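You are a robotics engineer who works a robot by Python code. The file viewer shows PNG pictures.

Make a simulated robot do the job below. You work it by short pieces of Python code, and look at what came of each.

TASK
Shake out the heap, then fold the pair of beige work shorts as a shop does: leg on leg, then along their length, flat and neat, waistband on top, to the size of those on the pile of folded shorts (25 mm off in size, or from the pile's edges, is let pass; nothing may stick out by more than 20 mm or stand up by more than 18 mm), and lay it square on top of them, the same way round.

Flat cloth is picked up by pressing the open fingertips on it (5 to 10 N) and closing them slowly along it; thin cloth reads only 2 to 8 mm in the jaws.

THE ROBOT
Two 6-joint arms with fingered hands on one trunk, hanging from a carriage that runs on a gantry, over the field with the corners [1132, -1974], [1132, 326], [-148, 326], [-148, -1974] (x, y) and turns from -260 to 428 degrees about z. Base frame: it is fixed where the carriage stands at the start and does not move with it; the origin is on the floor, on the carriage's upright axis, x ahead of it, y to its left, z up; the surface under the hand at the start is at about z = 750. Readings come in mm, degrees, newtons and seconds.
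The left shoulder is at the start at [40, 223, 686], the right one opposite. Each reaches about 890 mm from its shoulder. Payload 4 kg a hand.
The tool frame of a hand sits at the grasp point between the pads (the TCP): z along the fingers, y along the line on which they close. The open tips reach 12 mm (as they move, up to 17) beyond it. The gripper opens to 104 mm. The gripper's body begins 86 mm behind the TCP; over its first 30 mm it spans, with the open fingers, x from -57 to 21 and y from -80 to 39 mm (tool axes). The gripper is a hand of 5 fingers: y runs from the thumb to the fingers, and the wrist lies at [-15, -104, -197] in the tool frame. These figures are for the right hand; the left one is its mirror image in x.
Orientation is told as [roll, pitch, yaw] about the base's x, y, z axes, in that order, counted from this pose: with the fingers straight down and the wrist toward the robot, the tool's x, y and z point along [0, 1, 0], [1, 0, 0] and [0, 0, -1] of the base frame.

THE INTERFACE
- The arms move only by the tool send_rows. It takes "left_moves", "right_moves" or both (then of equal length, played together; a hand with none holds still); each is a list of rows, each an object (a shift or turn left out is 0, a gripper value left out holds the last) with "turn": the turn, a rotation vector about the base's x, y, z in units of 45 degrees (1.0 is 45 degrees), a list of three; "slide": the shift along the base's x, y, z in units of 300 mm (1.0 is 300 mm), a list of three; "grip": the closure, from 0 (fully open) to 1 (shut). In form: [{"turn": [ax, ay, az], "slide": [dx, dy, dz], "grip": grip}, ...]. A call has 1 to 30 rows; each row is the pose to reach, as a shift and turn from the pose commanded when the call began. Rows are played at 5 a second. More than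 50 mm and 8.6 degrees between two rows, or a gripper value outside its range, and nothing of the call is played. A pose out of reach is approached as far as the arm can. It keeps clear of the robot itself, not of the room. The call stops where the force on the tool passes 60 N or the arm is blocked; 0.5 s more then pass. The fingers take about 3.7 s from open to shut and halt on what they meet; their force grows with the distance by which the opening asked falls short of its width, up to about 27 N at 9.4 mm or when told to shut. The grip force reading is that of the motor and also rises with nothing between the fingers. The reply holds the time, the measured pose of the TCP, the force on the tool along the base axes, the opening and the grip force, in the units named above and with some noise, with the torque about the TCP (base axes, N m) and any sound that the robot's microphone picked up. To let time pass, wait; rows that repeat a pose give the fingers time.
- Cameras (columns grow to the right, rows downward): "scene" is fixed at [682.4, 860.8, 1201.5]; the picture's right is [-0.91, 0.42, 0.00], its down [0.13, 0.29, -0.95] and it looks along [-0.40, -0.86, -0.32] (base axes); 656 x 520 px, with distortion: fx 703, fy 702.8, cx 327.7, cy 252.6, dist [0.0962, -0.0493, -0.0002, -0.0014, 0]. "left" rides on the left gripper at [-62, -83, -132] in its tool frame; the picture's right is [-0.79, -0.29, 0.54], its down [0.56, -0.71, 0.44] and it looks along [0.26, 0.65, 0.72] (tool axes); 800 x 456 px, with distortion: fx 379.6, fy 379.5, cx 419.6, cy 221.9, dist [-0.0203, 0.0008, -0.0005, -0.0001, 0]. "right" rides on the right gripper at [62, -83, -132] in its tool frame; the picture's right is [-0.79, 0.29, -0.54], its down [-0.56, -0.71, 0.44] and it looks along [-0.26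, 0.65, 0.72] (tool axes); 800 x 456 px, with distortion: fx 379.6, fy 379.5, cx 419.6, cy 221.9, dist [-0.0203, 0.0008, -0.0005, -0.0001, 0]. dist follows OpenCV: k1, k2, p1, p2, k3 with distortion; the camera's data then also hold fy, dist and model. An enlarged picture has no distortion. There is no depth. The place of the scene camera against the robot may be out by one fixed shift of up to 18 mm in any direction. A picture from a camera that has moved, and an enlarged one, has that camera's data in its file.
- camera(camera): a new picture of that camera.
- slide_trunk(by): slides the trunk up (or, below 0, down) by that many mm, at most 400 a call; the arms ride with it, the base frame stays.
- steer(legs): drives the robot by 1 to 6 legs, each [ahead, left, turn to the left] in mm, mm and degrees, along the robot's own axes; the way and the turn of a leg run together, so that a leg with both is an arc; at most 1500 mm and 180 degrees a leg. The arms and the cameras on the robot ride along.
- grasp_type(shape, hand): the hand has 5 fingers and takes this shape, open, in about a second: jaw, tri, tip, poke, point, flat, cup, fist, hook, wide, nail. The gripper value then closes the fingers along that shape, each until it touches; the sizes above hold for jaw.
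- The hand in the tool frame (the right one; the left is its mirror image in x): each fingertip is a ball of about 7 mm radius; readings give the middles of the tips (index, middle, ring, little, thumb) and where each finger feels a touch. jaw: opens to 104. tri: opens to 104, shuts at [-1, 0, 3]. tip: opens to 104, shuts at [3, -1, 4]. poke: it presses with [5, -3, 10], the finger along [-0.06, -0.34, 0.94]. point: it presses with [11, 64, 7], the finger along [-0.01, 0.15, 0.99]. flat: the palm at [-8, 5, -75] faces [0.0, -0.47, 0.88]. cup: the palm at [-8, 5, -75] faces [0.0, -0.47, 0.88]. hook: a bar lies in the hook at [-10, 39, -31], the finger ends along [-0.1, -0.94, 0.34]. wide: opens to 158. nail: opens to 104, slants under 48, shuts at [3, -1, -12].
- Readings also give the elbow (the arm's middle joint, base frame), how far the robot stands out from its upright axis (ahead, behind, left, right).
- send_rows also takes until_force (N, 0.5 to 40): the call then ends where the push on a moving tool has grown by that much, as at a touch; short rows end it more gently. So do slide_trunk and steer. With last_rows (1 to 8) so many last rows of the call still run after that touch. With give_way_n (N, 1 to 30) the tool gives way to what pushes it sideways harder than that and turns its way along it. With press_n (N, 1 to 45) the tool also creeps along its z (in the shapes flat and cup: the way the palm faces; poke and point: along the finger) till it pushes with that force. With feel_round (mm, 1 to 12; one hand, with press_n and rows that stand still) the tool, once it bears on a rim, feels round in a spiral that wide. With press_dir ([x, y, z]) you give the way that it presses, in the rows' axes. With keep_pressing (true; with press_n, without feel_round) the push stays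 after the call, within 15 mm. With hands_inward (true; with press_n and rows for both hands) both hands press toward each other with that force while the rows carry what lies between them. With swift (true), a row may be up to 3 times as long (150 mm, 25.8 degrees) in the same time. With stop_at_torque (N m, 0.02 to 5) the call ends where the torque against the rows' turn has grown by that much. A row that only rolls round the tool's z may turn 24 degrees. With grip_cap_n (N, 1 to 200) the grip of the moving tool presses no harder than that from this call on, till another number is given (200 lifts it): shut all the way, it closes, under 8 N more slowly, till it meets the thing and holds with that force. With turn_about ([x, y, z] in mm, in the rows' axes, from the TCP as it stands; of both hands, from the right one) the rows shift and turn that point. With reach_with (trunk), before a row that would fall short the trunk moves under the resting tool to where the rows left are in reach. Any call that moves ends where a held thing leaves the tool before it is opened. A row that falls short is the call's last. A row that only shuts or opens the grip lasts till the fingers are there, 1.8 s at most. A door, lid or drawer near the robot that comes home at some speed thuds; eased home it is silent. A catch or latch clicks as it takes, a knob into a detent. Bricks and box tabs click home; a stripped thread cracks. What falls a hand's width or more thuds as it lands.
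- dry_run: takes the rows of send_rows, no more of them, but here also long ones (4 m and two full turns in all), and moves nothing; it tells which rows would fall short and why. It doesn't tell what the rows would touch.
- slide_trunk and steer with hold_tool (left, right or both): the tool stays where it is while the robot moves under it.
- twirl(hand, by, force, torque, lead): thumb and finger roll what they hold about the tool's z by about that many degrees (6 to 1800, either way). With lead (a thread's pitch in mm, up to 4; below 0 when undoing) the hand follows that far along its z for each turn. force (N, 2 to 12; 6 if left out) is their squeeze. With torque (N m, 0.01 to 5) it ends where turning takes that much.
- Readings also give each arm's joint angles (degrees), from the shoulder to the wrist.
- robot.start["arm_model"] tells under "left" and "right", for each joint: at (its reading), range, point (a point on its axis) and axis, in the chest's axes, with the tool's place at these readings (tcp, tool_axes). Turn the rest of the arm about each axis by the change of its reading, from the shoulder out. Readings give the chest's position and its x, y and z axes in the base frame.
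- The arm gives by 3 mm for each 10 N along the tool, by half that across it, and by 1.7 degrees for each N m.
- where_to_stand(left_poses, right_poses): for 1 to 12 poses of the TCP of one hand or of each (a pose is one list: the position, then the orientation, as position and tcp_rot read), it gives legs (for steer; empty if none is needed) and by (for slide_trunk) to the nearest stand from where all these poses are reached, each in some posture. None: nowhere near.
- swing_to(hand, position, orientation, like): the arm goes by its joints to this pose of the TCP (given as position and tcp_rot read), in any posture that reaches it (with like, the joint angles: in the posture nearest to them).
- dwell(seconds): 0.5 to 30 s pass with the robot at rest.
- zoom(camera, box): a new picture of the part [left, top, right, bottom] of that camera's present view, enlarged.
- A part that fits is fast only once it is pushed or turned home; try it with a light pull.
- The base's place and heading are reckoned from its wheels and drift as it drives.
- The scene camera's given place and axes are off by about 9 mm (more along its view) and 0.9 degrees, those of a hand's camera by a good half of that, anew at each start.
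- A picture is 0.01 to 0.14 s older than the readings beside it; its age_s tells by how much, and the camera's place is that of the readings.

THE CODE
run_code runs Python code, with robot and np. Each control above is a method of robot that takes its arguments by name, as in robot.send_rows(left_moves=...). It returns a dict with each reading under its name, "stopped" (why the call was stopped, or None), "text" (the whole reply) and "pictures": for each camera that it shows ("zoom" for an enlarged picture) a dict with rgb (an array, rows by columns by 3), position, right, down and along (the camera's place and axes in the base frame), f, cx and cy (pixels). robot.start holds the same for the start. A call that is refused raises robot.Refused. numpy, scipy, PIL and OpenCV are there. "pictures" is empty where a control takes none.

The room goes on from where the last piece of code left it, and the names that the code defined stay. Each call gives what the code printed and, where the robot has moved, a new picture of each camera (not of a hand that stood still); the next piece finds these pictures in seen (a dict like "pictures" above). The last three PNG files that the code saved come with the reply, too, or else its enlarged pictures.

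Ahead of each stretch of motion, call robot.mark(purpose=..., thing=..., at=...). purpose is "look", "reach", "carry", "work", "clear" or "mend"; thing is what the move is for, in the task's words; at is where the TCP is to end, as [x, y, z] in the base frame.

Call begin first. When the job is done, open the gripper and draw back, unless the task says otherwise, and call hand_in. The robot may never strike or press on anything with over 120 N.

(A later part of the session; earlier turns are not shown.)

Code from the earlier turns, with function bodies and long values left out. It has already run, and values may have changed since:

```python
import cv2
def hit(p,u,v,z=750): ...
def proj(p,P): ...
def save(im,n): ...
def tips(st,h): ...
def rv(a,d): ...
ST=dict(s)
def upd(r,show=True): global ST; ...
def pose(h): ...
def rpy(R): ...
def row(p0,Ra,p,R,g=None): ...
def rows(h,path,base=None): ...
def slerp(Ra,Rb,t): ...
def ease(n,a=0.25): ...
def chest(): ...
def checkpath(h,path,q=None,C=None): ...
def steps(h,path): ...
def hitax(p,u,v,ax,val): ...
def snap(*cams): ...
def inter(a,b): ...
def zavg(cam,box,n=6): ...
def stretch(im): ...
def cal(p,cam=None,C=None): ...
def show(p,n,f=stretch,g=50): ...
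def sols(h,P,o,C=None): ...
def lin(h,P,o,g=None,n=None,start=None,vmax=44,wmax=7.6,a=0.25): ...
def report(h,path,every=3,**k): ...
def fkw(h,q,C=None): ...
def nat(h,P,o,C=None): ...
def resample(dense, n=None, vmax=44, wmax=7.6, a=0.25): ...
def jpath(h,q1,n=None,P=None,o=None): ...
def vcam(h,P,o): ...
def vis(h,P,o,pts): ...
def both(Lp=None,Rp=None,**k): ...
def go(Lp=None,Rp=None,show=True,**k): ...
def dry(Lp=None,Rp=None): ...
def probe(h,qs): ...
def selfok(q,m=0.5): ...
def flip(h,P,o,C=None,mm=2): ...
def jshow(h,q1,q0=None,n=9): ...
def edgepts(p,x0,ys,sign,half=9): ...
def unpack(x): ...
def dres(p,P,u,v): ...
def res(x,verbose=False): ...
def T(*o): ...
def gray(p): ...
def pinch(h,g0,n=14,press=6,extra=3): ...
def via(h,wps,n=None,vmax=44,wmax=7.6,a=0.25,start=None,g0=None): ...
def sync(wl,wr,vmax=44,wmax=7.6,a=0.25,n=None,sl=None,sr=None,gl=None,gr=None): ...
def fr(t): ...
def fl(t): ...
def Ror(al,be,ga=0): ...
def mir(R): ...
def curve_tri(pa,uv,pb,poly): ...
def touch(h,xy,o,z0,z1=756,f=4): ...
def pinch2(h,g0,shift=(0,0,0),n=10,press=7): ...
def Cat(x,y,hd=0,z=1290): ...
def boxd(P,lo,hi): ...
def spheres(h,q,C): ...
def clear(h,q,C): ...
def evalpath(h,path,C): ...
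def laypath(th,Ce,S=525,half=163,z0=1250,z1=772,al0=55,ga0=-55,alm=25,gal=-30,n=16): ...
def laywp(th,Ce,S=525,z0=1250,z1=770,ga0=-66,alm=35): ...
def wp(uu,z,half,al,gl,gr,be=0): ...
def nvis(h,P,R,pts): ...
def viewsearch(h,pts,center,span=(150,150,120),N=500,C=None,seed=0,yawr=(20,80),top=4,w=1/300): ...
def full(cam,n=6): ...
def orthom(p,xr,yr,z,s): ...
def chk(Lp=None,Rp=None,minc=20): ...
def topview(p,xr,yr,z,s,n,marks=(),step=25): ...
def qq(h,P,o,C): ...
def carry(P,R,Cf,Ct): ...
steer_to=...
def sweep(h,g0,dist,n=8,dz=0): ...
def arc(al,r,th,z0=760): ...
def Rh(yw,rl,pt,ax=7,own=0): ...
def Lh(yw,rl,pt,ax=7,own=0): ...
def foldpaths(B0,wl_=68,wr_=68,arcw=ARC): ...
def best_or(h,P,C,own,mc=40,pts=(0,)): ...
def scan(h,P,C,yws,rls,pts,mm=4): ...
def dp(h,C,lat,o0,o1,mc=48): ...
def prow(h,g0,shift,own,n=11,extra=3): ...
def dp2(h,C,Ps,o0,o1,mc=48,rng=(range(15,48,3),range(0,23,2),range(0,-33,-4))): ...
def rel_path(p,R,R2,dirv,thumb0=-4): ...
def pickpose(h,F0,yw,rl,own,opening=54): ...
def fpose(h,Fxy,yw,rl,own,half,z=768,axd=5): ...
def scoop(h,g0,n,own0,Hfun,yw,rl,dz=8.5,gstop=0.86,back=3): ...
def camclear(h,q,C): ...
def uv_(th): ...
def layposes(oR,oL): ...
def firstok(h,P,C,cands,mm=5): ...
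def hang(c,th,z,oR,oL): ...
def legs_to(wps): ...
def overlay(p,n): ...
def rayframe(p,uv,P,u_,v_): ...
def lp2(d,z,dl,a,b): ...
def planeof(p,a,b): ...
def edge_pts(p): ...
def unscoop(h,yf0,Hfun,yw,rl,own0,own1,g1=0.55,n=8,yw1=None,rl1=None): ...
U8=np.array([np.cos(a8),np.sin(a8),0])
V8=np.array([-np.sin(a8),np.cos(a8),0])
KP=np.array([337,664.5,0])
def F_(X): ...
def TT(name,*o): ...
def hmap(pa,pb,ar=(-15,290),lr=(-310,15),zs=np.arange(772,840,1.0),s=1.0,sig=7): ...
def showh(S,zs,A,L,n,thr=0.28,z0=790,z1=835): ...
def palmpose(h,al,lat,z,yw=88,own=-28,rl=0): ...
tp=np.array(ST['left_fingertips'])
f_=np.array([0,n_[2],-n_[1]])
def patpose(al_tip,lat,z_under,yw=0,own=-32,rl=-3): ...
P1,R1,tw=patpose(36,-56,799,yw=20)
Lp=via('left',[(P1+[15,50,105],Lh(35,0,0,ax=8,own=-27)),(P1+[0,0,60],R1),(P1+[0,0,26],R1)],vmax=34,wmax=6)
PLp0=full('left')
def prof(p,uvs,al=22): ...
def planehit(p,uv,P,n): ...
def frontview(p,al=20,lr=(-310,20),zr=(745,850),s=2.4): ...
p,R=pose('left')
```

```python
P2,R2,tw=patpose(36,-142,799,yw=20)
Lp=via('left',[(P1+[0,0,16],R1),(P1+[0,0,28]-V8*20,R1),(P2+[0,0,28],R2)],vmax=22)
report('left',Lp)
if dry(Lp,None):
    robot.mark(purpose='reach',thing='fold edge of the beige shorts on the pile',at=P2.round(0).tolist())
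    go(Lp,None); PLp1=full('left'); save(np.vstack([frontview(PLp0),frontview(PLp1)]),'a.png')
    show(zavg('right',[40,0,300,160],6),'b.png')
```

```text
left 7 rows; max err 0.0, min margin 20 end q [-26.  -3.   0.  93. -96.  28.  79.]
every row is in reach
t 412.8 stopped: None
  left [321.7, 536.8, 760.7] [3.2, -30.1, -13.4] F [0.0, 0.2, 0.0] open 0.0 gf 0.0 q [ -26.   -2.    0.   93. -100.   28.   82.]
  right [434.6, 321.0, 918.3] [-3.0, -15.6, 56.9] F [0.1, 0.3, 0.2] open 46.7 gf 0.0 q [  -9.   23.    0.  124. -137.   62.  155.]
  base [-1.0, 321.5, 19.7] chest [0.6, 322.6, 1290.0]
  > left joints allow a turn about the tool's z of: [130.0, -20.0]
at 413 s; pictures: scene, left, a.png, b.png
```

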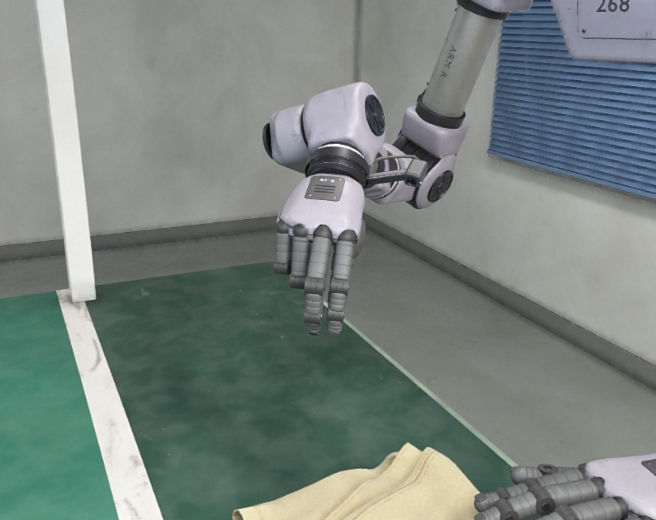

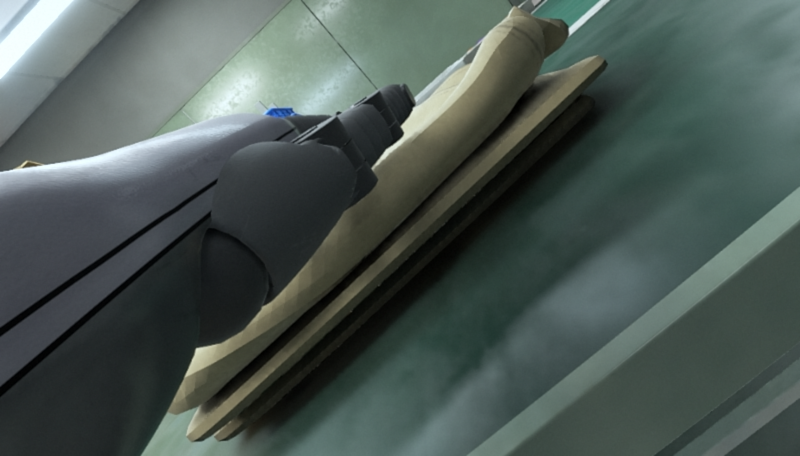

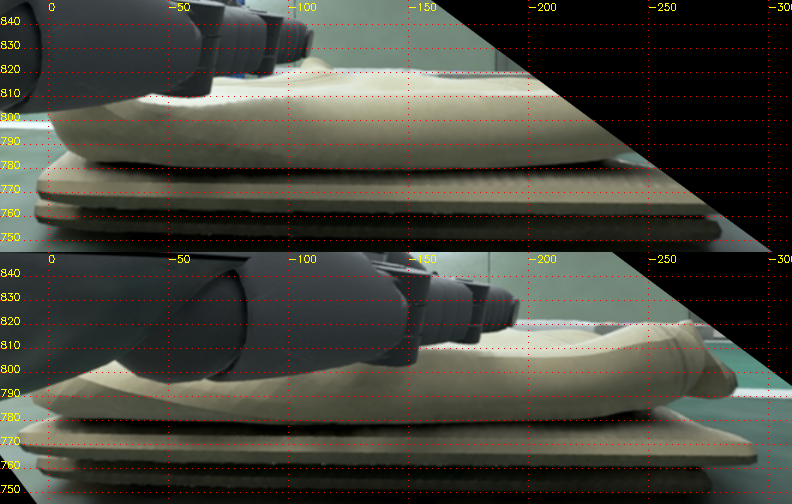

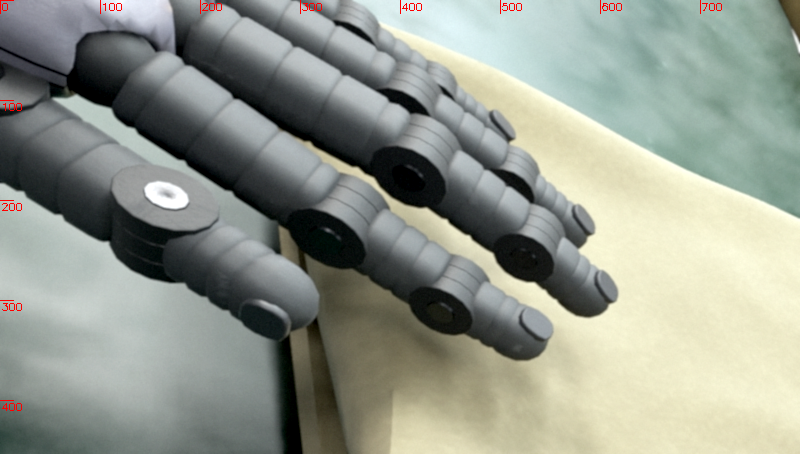

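```python
import inspect
print(P2, rpy(R2))
print(pose('left'), pose('right'))
```

```text
[324.5 537.4 739.5] [  3.5 -32.  -13.9]
(array([321.7, 536.8, 760.7]), array([[ 0.2,  0.8,  0.5],
       [ 1. , -0.2, -0.1],
       [ 0. ,  0.5, -0.9]])) (array([434.6, 321. , 918.3]), array([[-0.8,  0.5,  0.2],
       [ 0.6,  0.8,  0.2],
       [-0.1,  0.3, -1. ]]))
at 413 s; pictures: none, as the robot has not moved
```

```python
pl=robot.camera(camera='left')['pictures']['left'];pr=robot.camera(camera='right')['pictures']['right'];ps=robot.camera(camera='scene')['pictures']['scene']
from PIL import Image
Image.fromarray(pl['rgb']).save('a.png');Image.fromarray(pr['rgb']).save('b.png');Image.fromarray(frontview(pl)).save('c.png')
print(ST.keys()); print(tips('left'))
```

```text
Traceback (most recent call last):
  File "code236", line 3, in <module>
    Image.fromarray(pl['rgb']).save('a.png');Image.fromarray(pr['rgb']).save('b.png');Image.fromarray(frontview(pl)).save('c.png')
                                                                                                      ~~~~~~~~~^^^^
  File "code233", line 8, in frontview
    uv=proj(cal(p),P).astype(np.float32).reshape(*L.shape,2); im=cv2.remap(stretch(p['rgb']),uv[...,0],uv[...,1],cv2.INTER_LINEAR).copy()
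            ~~~^^^
  File "code18", line 3, in cal
    cam=cam or p['cam'];x=(C or CAL)[cam]
               ~^^^^^^^
KeyError: 'cam'
at 413 s; pictures: a.png, b.png
```

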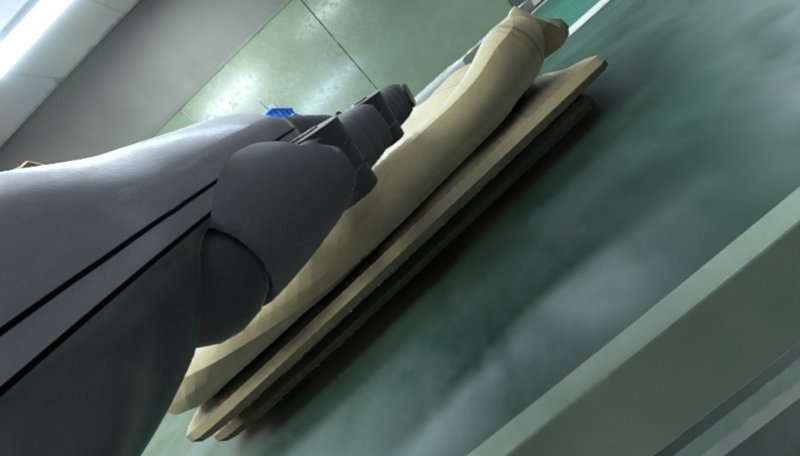

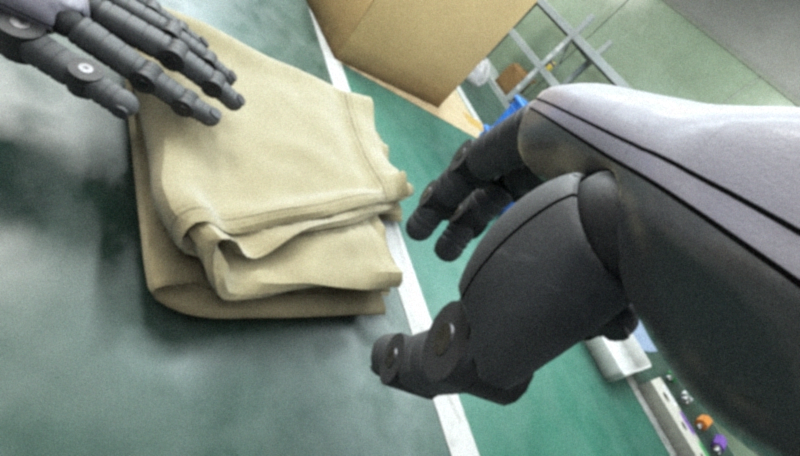

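```python
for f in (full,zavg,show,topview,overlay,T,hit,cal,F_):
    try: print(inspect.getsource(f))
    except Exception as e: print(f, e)
print(tips('left'))
print([k for k in ST.keys()])
```

```text
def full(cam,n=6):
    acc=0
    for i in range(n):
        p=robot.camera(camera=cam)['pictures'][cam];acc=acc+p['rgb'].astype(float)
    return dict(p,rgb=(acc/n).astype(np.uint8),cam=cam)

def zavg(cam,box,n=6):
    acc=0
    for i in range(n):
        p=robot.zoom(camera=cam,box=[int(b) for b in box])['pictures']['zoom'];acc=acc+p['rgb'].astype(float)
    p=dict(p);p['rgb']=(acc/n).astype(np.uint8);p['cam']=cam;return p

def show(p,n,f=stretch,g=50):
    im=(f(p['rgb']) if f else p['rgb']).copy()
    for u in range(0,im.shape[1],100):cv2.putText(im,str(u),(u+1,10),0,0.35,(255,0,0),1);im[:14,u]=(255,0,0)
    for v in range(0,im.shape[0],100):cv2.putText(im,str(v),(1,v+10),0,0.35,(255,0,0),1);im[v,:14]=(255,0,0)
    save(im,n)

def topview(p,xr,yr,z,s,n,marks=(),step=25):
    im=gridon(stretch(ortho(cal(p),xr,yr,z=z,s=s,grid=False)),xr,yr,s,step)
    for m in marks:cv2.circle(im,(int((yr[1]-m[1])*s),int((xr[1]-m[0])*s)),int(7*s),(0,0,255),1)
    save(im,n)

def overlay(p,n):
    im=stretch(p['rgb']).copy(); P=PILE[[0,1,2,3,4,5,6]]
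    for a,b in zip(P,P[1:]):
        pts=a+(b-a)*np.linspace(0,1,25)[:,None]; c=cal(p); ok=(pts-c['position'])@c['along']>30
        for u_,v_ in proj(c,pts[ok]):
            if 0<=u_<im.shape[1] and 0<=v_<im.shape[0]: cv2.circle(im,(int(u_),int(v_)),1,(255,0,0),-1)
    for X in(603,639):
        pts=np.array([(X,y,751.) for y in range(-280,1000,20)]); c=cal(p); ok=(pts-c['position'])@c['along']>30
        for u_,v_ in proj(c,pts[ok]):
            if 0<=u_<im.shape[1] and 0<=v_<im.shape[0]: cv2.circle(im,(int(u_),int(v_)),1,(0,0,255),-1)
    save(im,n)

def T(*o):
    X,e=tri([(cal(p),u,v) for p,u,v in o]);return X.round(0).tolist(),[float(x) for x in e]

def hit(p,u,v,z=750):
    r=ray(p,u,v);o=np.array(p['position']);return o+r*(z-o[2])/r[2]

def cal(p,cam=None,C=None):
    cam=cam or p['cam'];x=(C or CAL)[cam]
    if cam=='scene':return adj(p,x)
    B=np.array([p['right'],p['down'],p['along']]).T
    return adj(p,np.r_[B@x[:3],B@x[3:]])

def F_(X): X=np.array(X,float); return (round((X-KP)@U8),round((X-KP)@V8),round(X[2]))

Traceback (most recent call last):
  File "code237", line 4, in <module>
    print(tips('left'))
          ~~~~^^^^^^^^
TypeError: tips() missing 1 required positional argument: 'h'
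at 413 s; pictures: none, as the robot has not moved
```

```python
robot.mark(purpose='work',thing='fold of the beige work shorts (pat flat)',at=[float(P2[0]),float(P2[1]),724.0])
p,R=pose('left')
path=[(np.array([P2[0],P2[1],z]),R2) for z in np.arange(757,721,-4.5)]
r=go(path,None,until_force=5)
print(tips(ST,'left'))
```

```text
t 414.9 stopped: None
  left [325.4, 538.3, 727.1] [3.7, -32.4, -13.8] F [-0.9, -0.1, 3.3] open 0.0 gf 0.0 q [-23.  -4.   0.  84. -83.  28.  62.]
  right [434.7, 321.1, 918.2] [-3.0, -15.6, 56.9] F [0.2, 0.4, 0.3] open 46.7 gf 0.0 q [  -9.   23.    0.  124. -137.   62.  154.]
  base [-1.0, 321.4, 19.7] chest [0.6, 322.7, 1290.0]
  > left joints allow a turn about the tool's z of: [140.0, -10.0]
[[389.  504.6 803. ]
 [403.5 528.3 800.6]
 [399.5 554.9 800.5]
 [380.5 583.7 801.4]
 [338.5 489.8 795.4]]
at 415 s; pictures: scene, left
```

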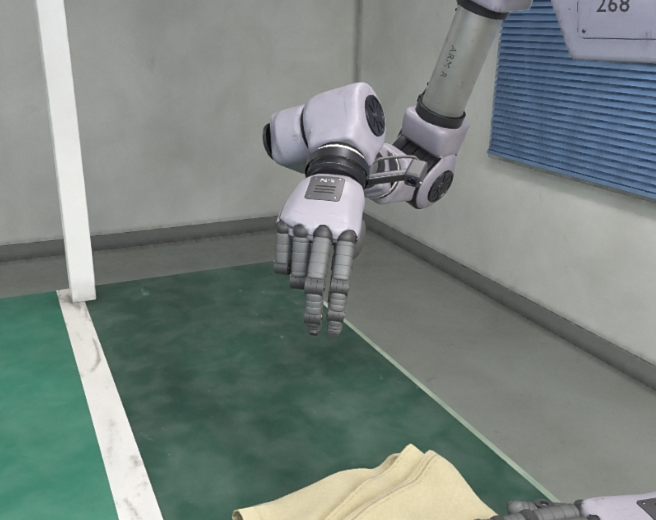

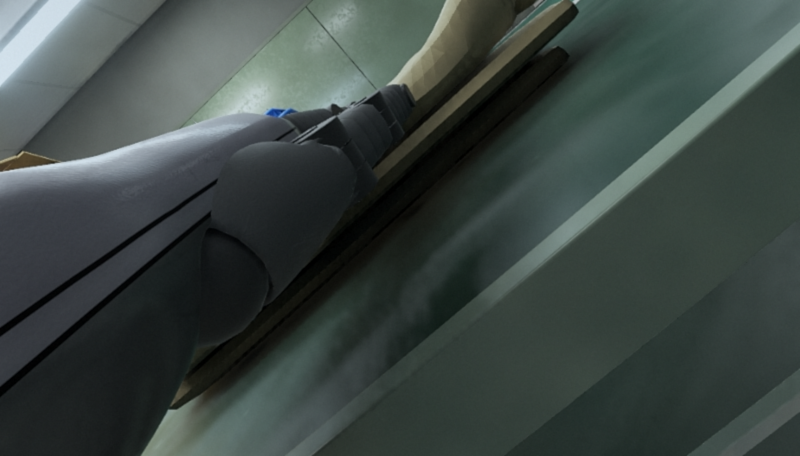

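```python
r=upd(robot.send_rows(left_moves=[{}]*7,press_n=14,press_dir=[0,0,-1]))
print(tips(ST,'left'))
p,R=pose('left')
robot.mark(purpose='clear',thing='fold of the beige work shorts',at=[float(P2[0]),float(P2[1]),778.0])
r=go(via('left',[((P2[0],P2[1],778),R2)],vmax=20),None)
pl=full('left',3);pr=full('right',3)
show(pl,'a.png');show(pr,'b.png');save(frontview(pl),'c.png')
```

```text
t 417.1 stopped: None
  left [327.5, 538.6, 721.4] [4.4, -34.0, -14.3] F [0.1, -2.1, 13.3] open 0.0 gf 0.1 q [-23.  -5.   0.  81. -78.  29.  55.]
  right [435.7, 321.3, 918.2] [-3.0, -15.6, 56.9] F [0.3, 0.4, 0.3] open 46.7 gf 0.0 q [  -9.   23.    0.  124. -137.   62.  154.]
  base [-0.9, 321.4, 19.7] chest [1.1, 322.7, 1290.0]
  > left joints allow a turn about the tool's z of: [140.0, -10.0]
[[388.1 505.8 796.1]
 [403.4 528.2 797.1]
 [399.9 554.1 796.9]
 [380.5 583.7 797.5]
 [338.5 489.9 789.9]]
t 418.7 stopped: None
  left [321.5, 537.2, 770.0] [2.9, -29.9, -13.5] F [0.0, 0.3, -0.3] open 0.0 gf 0.0 q [ -26.   -2.    0.   96. -103.   29.   87.]
  right [435.0, 321.2, 918.3] [-3.0, -15.6, 56.9] F [0.1, 0.4, 0.2] open 46.7 gf 0.1 q [  -9.   23.    0.  124. -137.   62.  154.]
  base [-1.0, 321.4, 19.7] chest [0.6, 322.6, 1290.0]
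  > left joints allow a turn about the tool's z of: [130.0, -30.0]
at 419 s; pictures: scene, left, a.png, b.png, c.png
```

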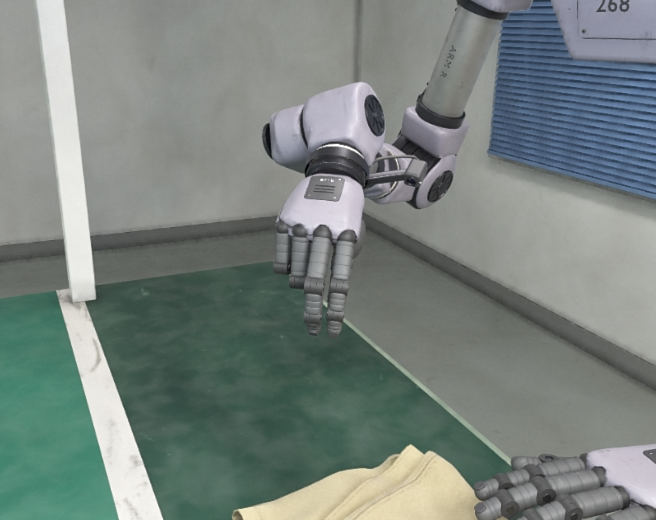

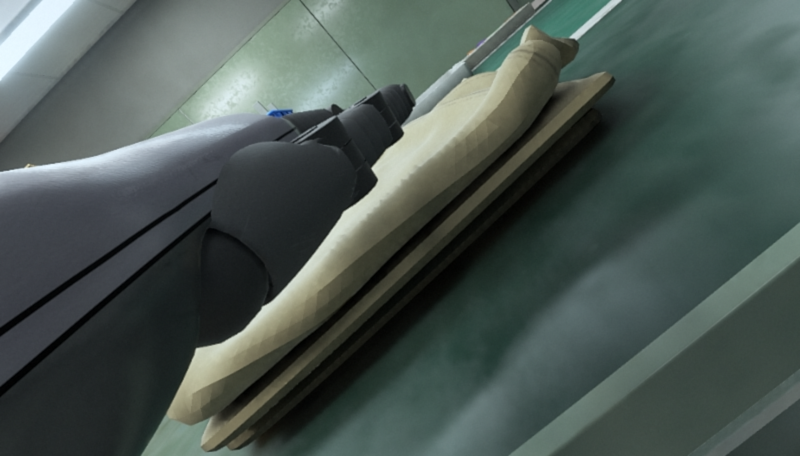

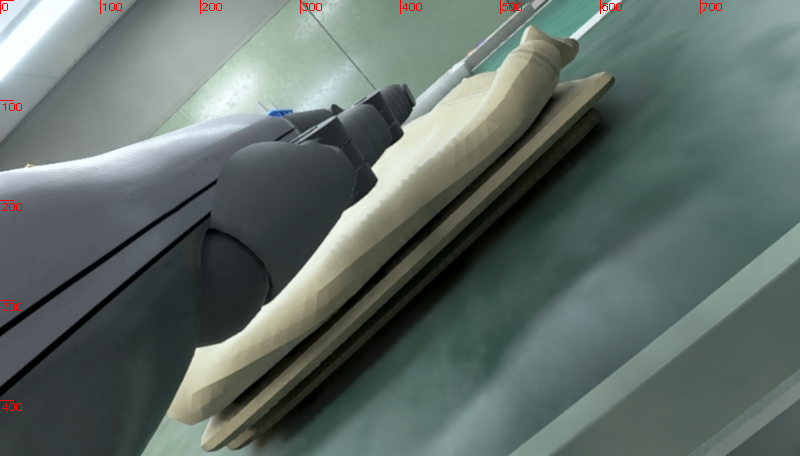

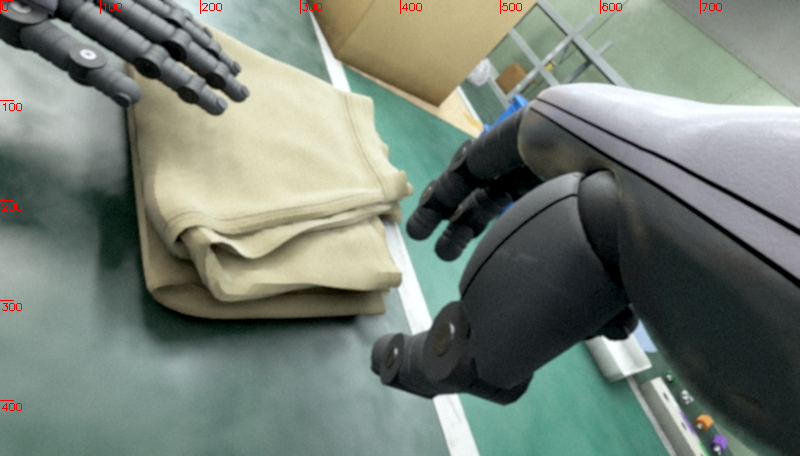

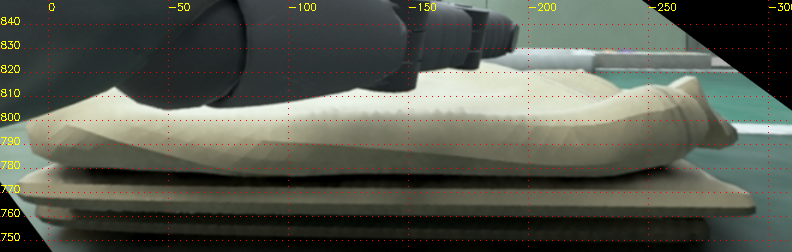

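```python
tgt=np.array([P2[0],P2[1],770.])-100*V8
robot.mark(purpose='reach',thing='right end of the fold of the beige work shorts',at=[float(v) for v in tgt])
c,Rc=chest()
q=c-100*V8
r=steer_to(q[0],q[1],19.7)
tw=tips(ST,'left'); print([F_(t) for t in tw])
pl=full('left',3);pr=full('right',3)
show(pl,'a.png');show(pr,'b.png');save(frontview(pl),'c.png')
```

```text
leg [-20.1 -98. ] 0.15254603986904058
t 420.1 stopped: None
  left [335.3, 438.4, 770.0] [2.9, -29.9, -13.4] F [0.1, 0.4, -0.4] open 96.0 gf 0.1 q [ -26.   -2.    0.   96. -103.   29.   87.]
  right [449.1, 222.8, 918.1] [-3.0, -15.6, 57.0] F [0.2, 0.1, 0.2] open 46.7 gf 0.0 q [  -9.   23.    0.  124. -137.   62.  154.]
  base [18.0, 223.7, 19.9] chest [14.8, 223.2, 1290.0]
[(27, -265, 839), (47, -245, 839), (45, -218, 840), (30, -186, 841), (-24, -274, 838)]
at 420 s; pictures: scene, right, left, a.png, b.png, c.png
```

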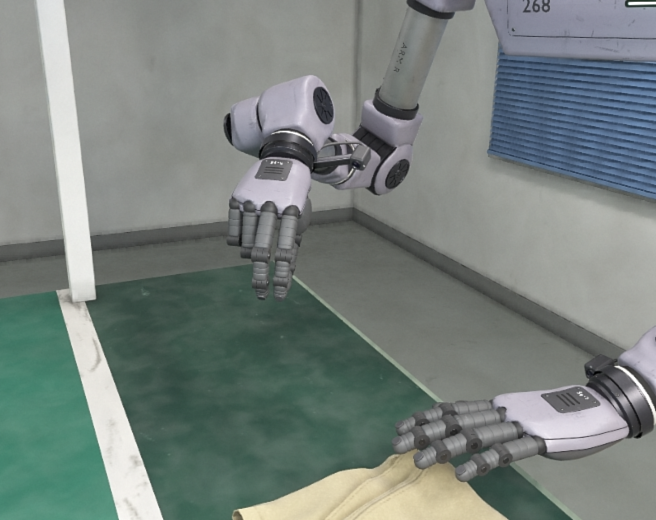

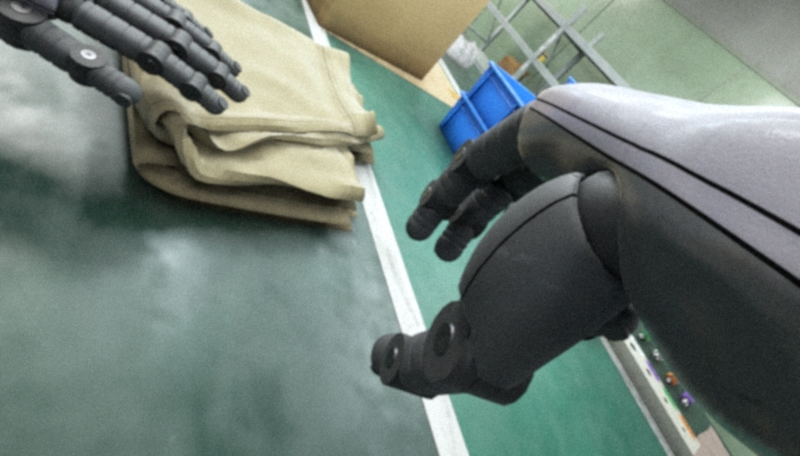

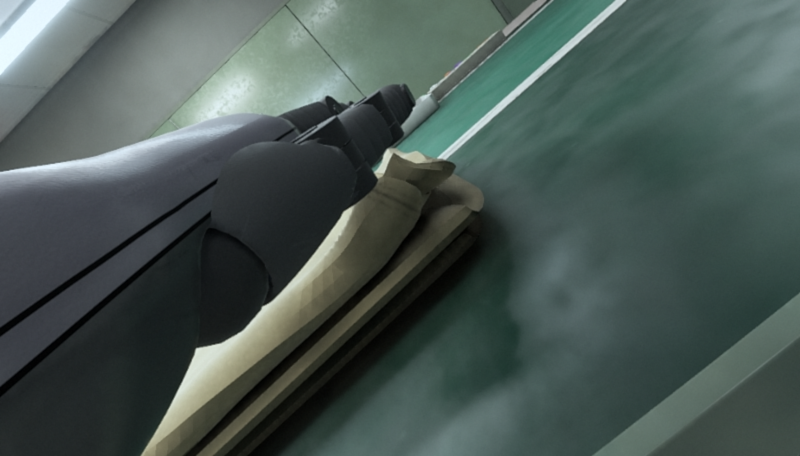

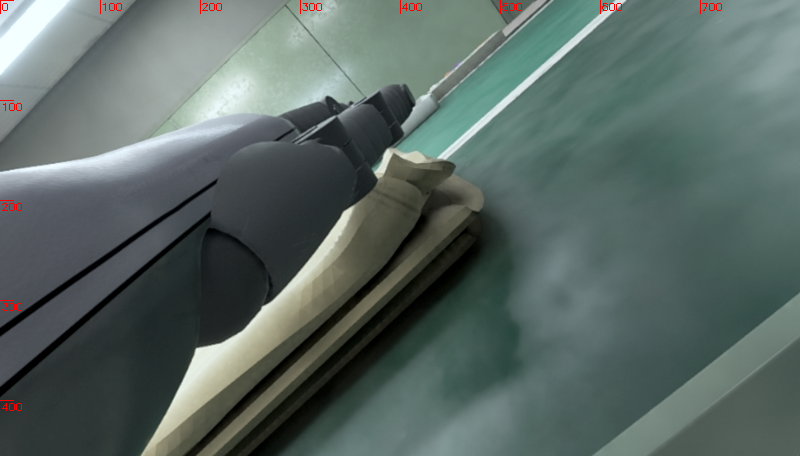

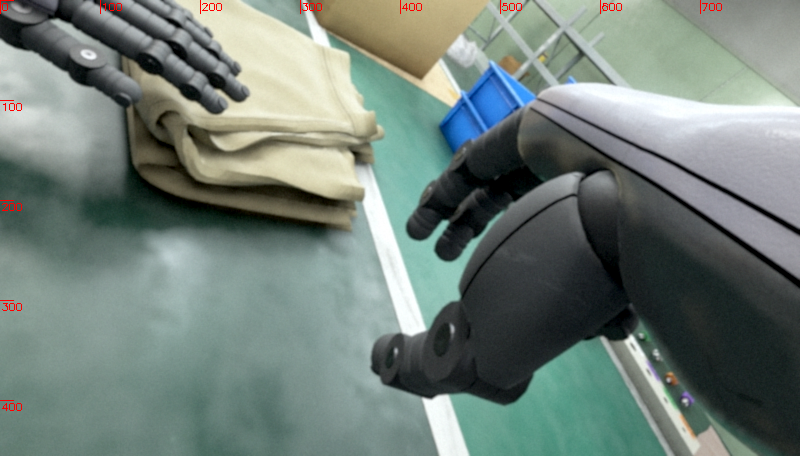

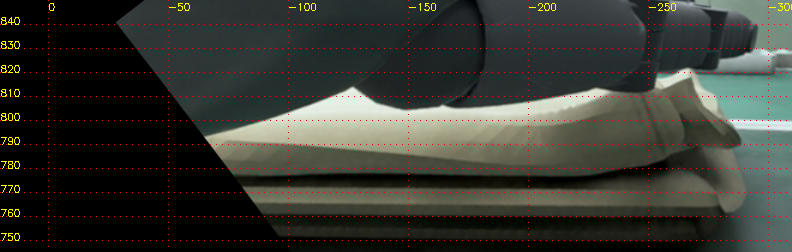

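```python
zl=zavg('left',[320,110,520,240]);zr=zavg('right',[110,60,310,210])
show(zl,'a.png');show(zr,'b.png')
```

```text
at 420 s; pictures: a.png, b.png
```

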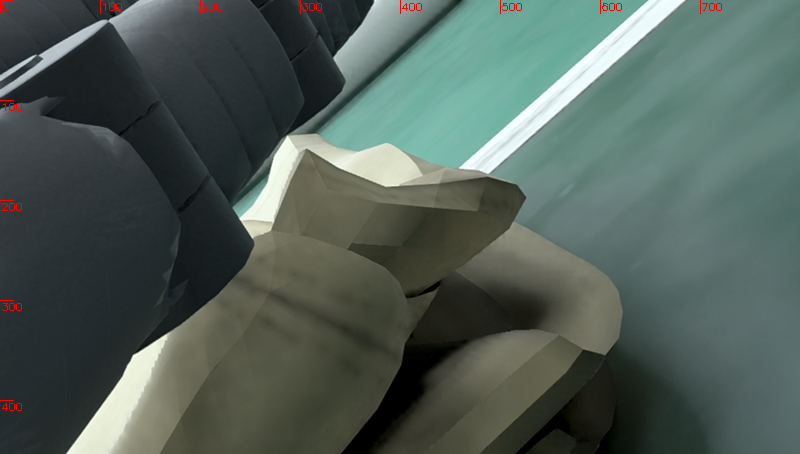

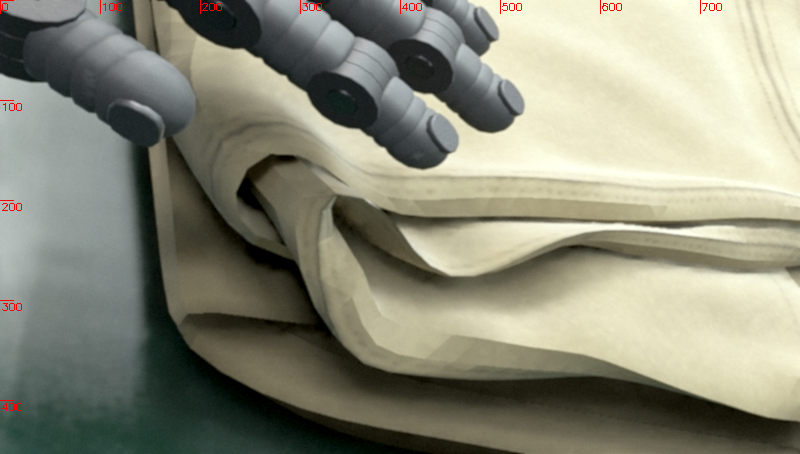

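```python
TT('peak',(zl,306,150),(zr,335,197))
TT('side out',(zl,522,196),(zr,375,362))
TT('pile corner',(zl,605,353),(zr,185,330))
TT('outer loop top',(zl,255,232),(zr,285,155))
for al in (20,30,40):
  for lat in (-265,-275):
    X=KP+U8*al+V8*lat+[0,0,815]; print(al,lat,proj(cal(zr),X[None]).round(),proj(cal(zl),X[None]).round())
```

```text
peak [390.0, 402.0, 818.0] pile frame (16, -267, 818) [0.4, 0.4]
side out [408.0, 381.0, 788.0] pile frame (31, -291, 788) [0.5, 0.5]
pile corner [372.0, 390.0, 772.0] pile frame (-4, -277, 772) [1.6, 1.6]
outer loop top [381.0, 415.0, 815.0] pile frame (9, -253, 815) [0.5, 0.5]
20 -265 [[347. 201.]] [[306. 177.]]
20 -275 [[353. 231.]] [[355. 131.]]
30 -265 [[392. 212.]] [[295. 175.]]
30 -275 [[399. 241.]] [[341. 132.]]
40 -265 [[434. 222.]] [[285. 174.]]
40 -275 [[442. 251.]] [[329. 133.]]
at 420 s; pictures: none, as the robot has not moved
```

```python
p,R=pose('left')
P3=p+U8*3-V8*2.5; R3=R2
P3[:2]+= (P2[:2]-np.array([321.5,537.2]))*0.5
print(P3)
robot.mark(purpose='work',thing='right end of the fold of the beige work shorts (pat flat)',at=[float(P3[0]),float(P3[1]),722.0])
path=[(np.array([P3[0],P3[1],z]),R3) for z in np.arange(762,719,-4.5)]
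r=go(path,None,until_force=5)
print([F_(t) for t in tips(ST,'left')])
zl=zavg('left',[320,60,560,220],3);zr=zavg('right',[110,60,310,210],3)
show(zl,'a.png');show(zr,'b.png')
```

```text
[340.1 436.4 770. ]
t 423.1 stopped: stopped in row 10 (left hand): the force on the tool changed by as much as was asked; the commanded pose now lies on the row's line, as far along as the tool got
  left [341.5, 436.3, 725.0] [3.8, -32.7, -14.0] F [-0.1, -0.4, 2.6] open 96.0 gf 0.0 q [-23.  -5.   0.  83. -82.  28.  61.]
  right [449.2, 222.4, 918.1] [-3.0, -15.6, 57.0] F [0.1, 0.2, 0.3] open 46.7 gf 0.1 q [  -9.   23.    0.  124. -137.   62.  154.]
  base [18.0, 223.3, 19.9] chest [14.9, 222.9, 1290.0]
  > left joints allow a turn about the tool's z of: [130.0, -10.0]
  > stopped in row 10 (left hand): the force on the tool changed by as much as was asked; the commanded pose now lies on the row's line, as far along as the tool got
[(29, -268, 796), (48, -248, 800), (49, -222, 800), (32, -190, 799), (-22, -276, 793)]
at 423 s; pictures: scene, left, a.png, b.png
```

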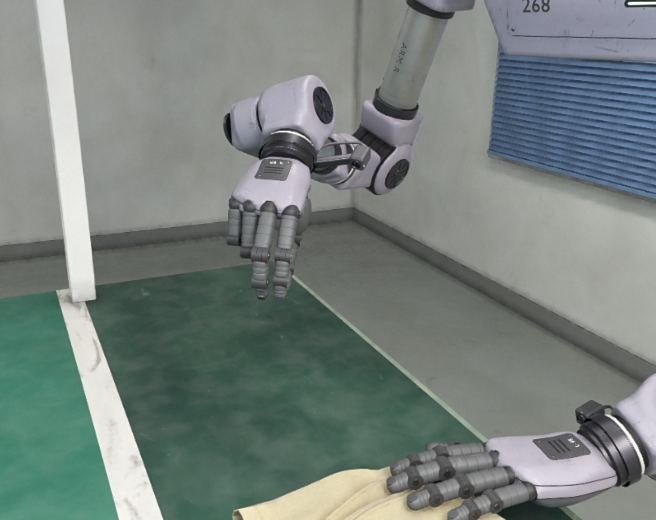

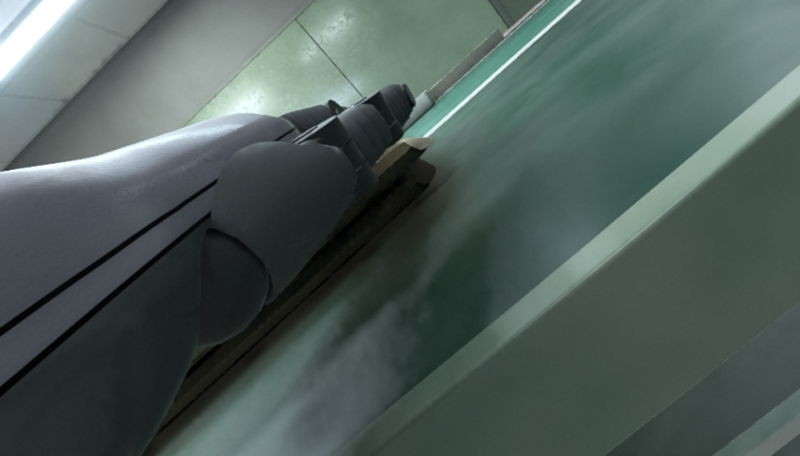

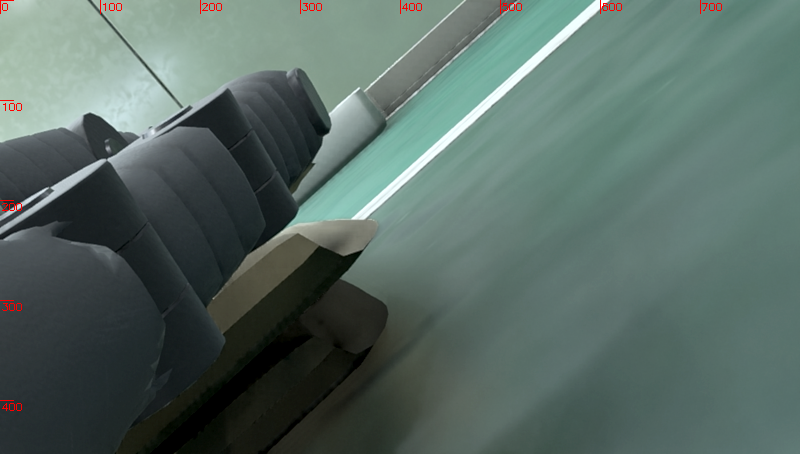

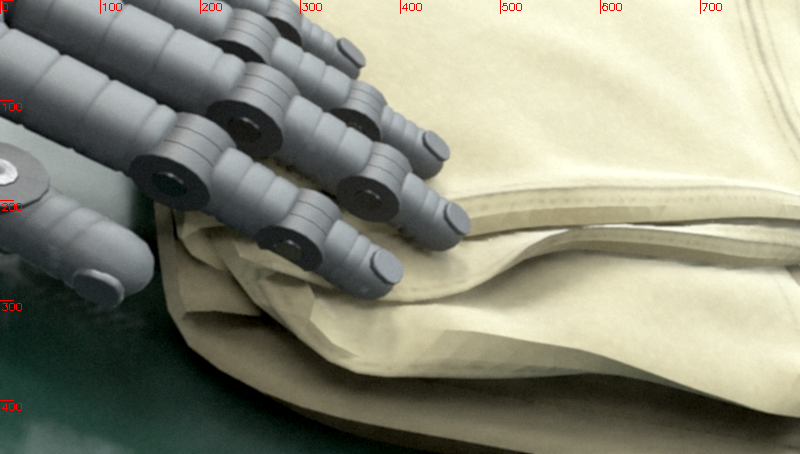

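```python
r=upd(robot.send_rows(left_moves=[{}]*8,press_n=14,press_dir=[0,0,-1]))
print([F_(t) for t in tips(ST,'left')])
robot.mark(purpose='clear',thing='fold of the beige work shorts',at=[float(P3[0]),float(P3[1]),790.0])
r=go(via('left',[((P3[0],P3[1],790),R3)],vmax=20),None)
pl=full('left',3);zl=zavg('left',[320,110,560,290],3);zr=zavg('right',[110,20,410,250],3)
show(zl,'a.png');show(zr,'b.png');save(frontview(pl),'c.png')
```

```text
t 425.3 stopped: None
  left [342.0, 437.0, 719.2] [4.5, -33.3, -14.3] F [-0.5, -0.4, 11.4] open 96.0 gf 0.0 q [-22.  -6.   0.  81. -79.  29.  56.]
  right [449.5, 222.6, 918.3] [-3.0, -15.6, 57.0] F [0.1, 0.3, 0.1] open 46.7 gf 0.1 q [  -9.   23.    0.  124. -137.   62.  154.]
  base [18.0, 223.3, 19.9] chest [15.1, 223.0, 1290.0]
  > left joints allow a turn about the tool's z of: [130.0, -10.0]
[(27, -266, 794), (48, -248, 796), (48, -221, 796), (31, -190, 796), (-22, -276, 787)]
t 427.0 stopped: None
  left [338.5, 436.0, 783.7] [2.8, -30.7, -13.4] F [-0.1, 0.2, -0.3] open 0.0 gf 0.2 q [ -26.   -1.    0.   98. -105.   29.   90.]
  right [449.2, 222.3, 918.3] [-3.0, -15.6, 57.0] F [0.1, 0.2, 0.3] open 46.7 gf 0.0 q [  -9.   23.    0.  124. -137.   62.  154.]
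  base [18.0, 223.3, 19.9] chest [14.9, 222.8, 1290.0]
  > left joints allow a turn about the tool's z of: [140.0, -30.0]
at 427 s; pictures: scene, left, a.png, b.png, c.png
```

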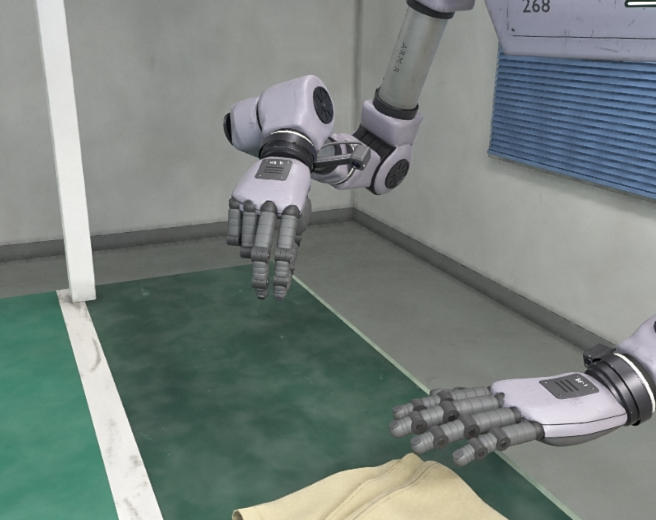

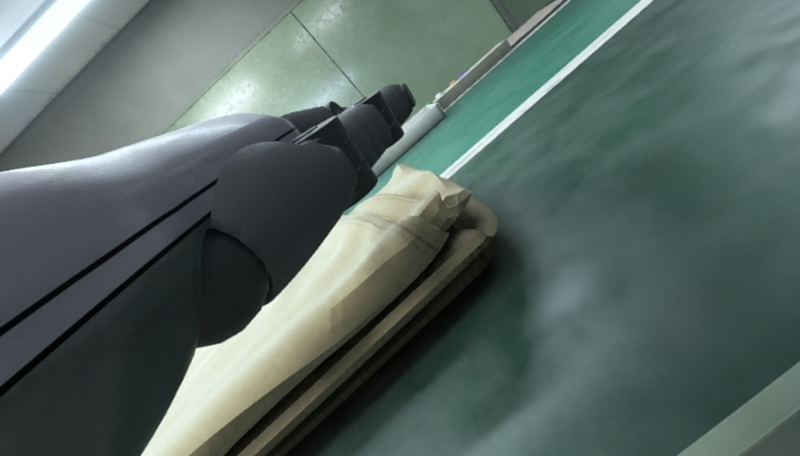

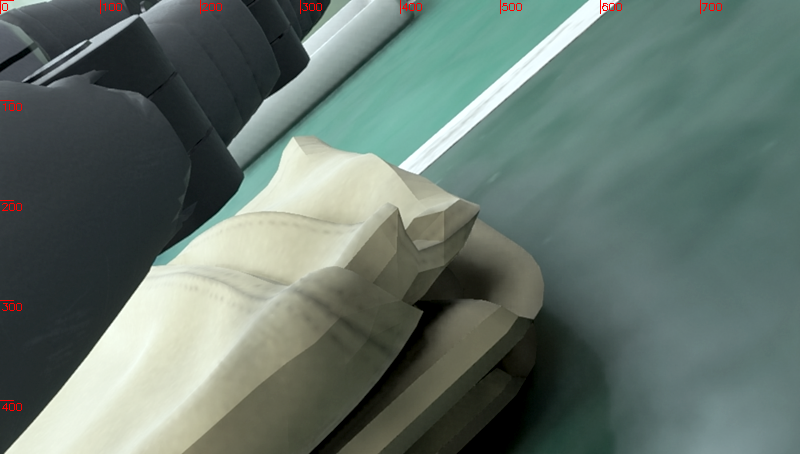

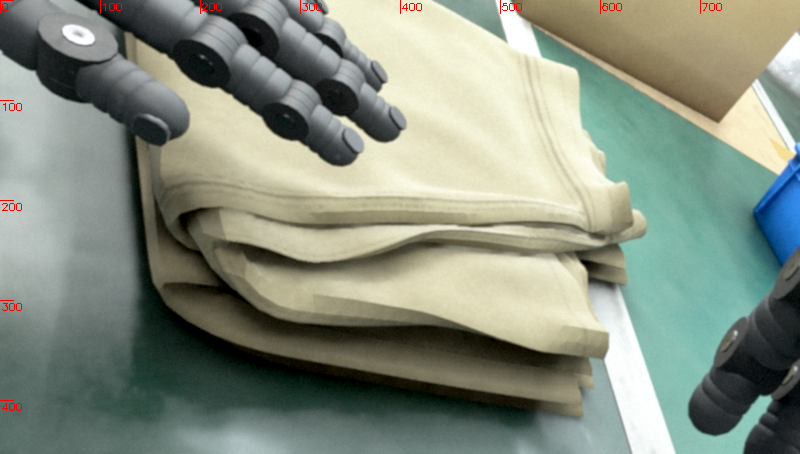

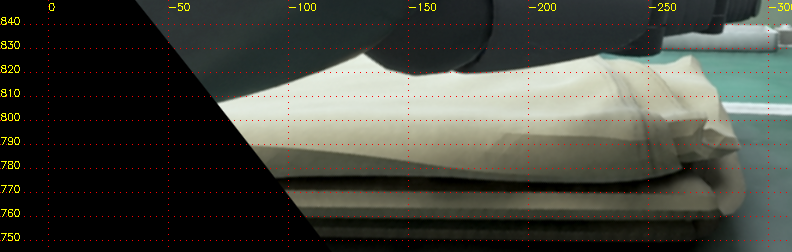

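```python
zr=zavg('right',[310,70,430,230],6);zs=zavg('scene',[180,420,500,520],6)
show(zr,'a.png');show(zs,'b.png')
print(proj(cal(zr),np.array([[593,528,824.]])),proj(cal(zs),np.array([[593,528,824.]])))
ps=full('scene',2);print(proj(cal(ps),np.array([[593,528,824.]])))
```

```text
[[408.6 119.8]] [[127.1 713.1]]
[[240.8 619.7]]
at 427 s; pictures: a.png, b.png
```

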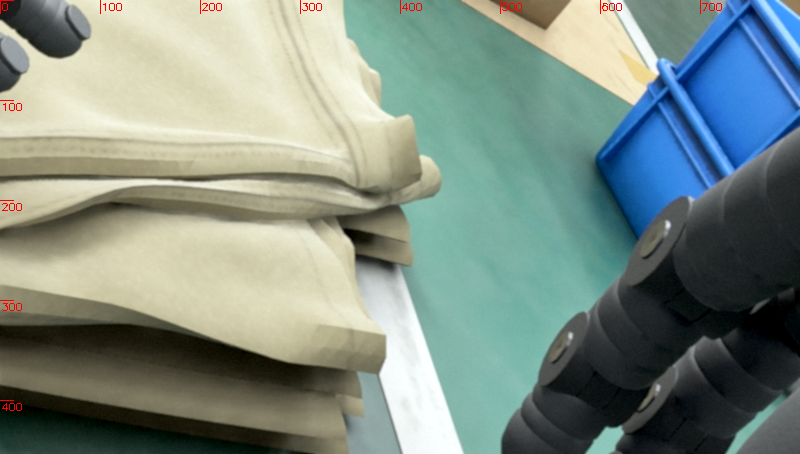

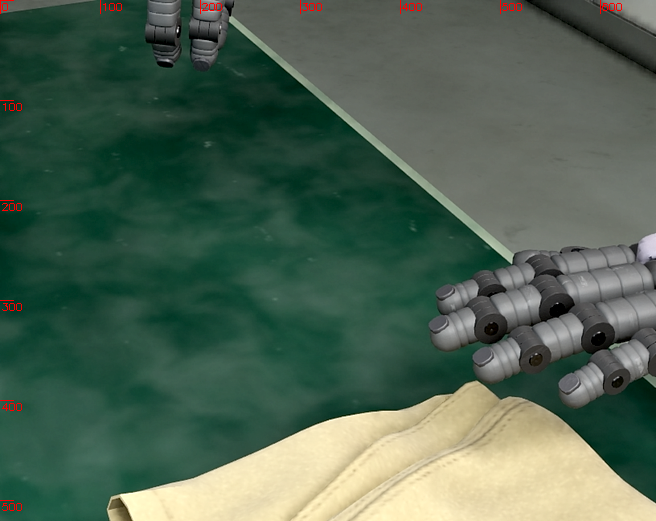

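```python
for own in (-18,-12,-6):
  P,R,tw=patpose(228,-158,797,yw=20,own=own,rl=0)
  print(own,P.round(),rpy(R).round(),[F_(t) for t in tw],'cam',F_(P+R@np.array([-62,-83,-132])),'wrist',F_(P+R@np.array([15,-104,-197])),'palm',F_(P+R@np.array([8,5,-75])))
```

```text
-18 [503. 548. 756.] [  0. -18. -12.] [(220, -181, 805), (238, -160, 804), (236, -135, 803), (218, -103, 804), (168, -193, 816)] cam (14, -156, 856) wrist (3, -70, 912) palm (133, -125, 829)
-12 [498. 549. 765.] [  0. -12. -12.] [(220, -181, 805), (238, -160, 803), (236, -135, 803), (218, -103, 807), (170, -194, 821)] cam (20, -158, 877) wrist (14, -74, 936) palm (136, -126, 840)
-6 [495. 549. 774.] [  0.  -6. -12.] [(220, -181, 805), (237, -160, 802), (236, -135, 803), (219, -103, 810), (172, -194, 825)] cam (28, -161, 897) wrist (29, -79, 960) palm (140, -127, 850)
at 427 s; pictures: none, as the robot has not moved
```

```python
P4,R4,tw=patpose(212,-159,838,yw=20,own=-15,rl=0)
p,R=pose('left')
path=via('left',[((p+P4)/2+[0,0,8],slerp(R,R4,0.6)),(P4,R4)])
ok=chk(path,None)
print(P4,len(path))
if ok:
    robot.mark(purpose='reach',thing='curled waistband corner of the beige work shorts',at=[float(v) for v in P4])
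    r=go(path,None)
    print([F_(t) for t in tips(ST,'left')])
    pl=full('left',3);zr=zavg('right',[310,40,430,200],4)
    show(pl,'a.png');show(zr,'b.png')
```

```text
left 6 rows; max err 0.0, min margin 24 end q [   8.    9.    0.   82. -136.   49.  134.]
   clearance post/beam/shelf/bench [697. 454. 474.  39.]
every row is in reach
[484.5 545.1 801.7] 6
t 428.7 stopped: None
  left [483.8, 545.3, 801.5] [-0.3, -15.0, -12.1] F [-0.1, 0.4, -0.2] open 0.0 gf 0.1 q [   8.    9.    0.   82. -136.   49.  133.]
  right [448.9, 222.4, 918.1] [-3.0, -15.6, 57.0] F [-0.1, 0.3, 0.1] open 46.7 gf 0.0 q [  -9.   23.    0.  124. -137.   62.  154.]
  base [18.0, 223.3, 19.9] chest [14.7, 222.8, 1290.0]
  > left joints allow a turn about the tool's z of: [130.0, -20.0]
[(205, -182, 851), (224, -163, 848), (223, -136, 849), (208, -104, 855), (155, -191, 862)]
at 429 s; pictures: scene, left, a.png, b.png
```

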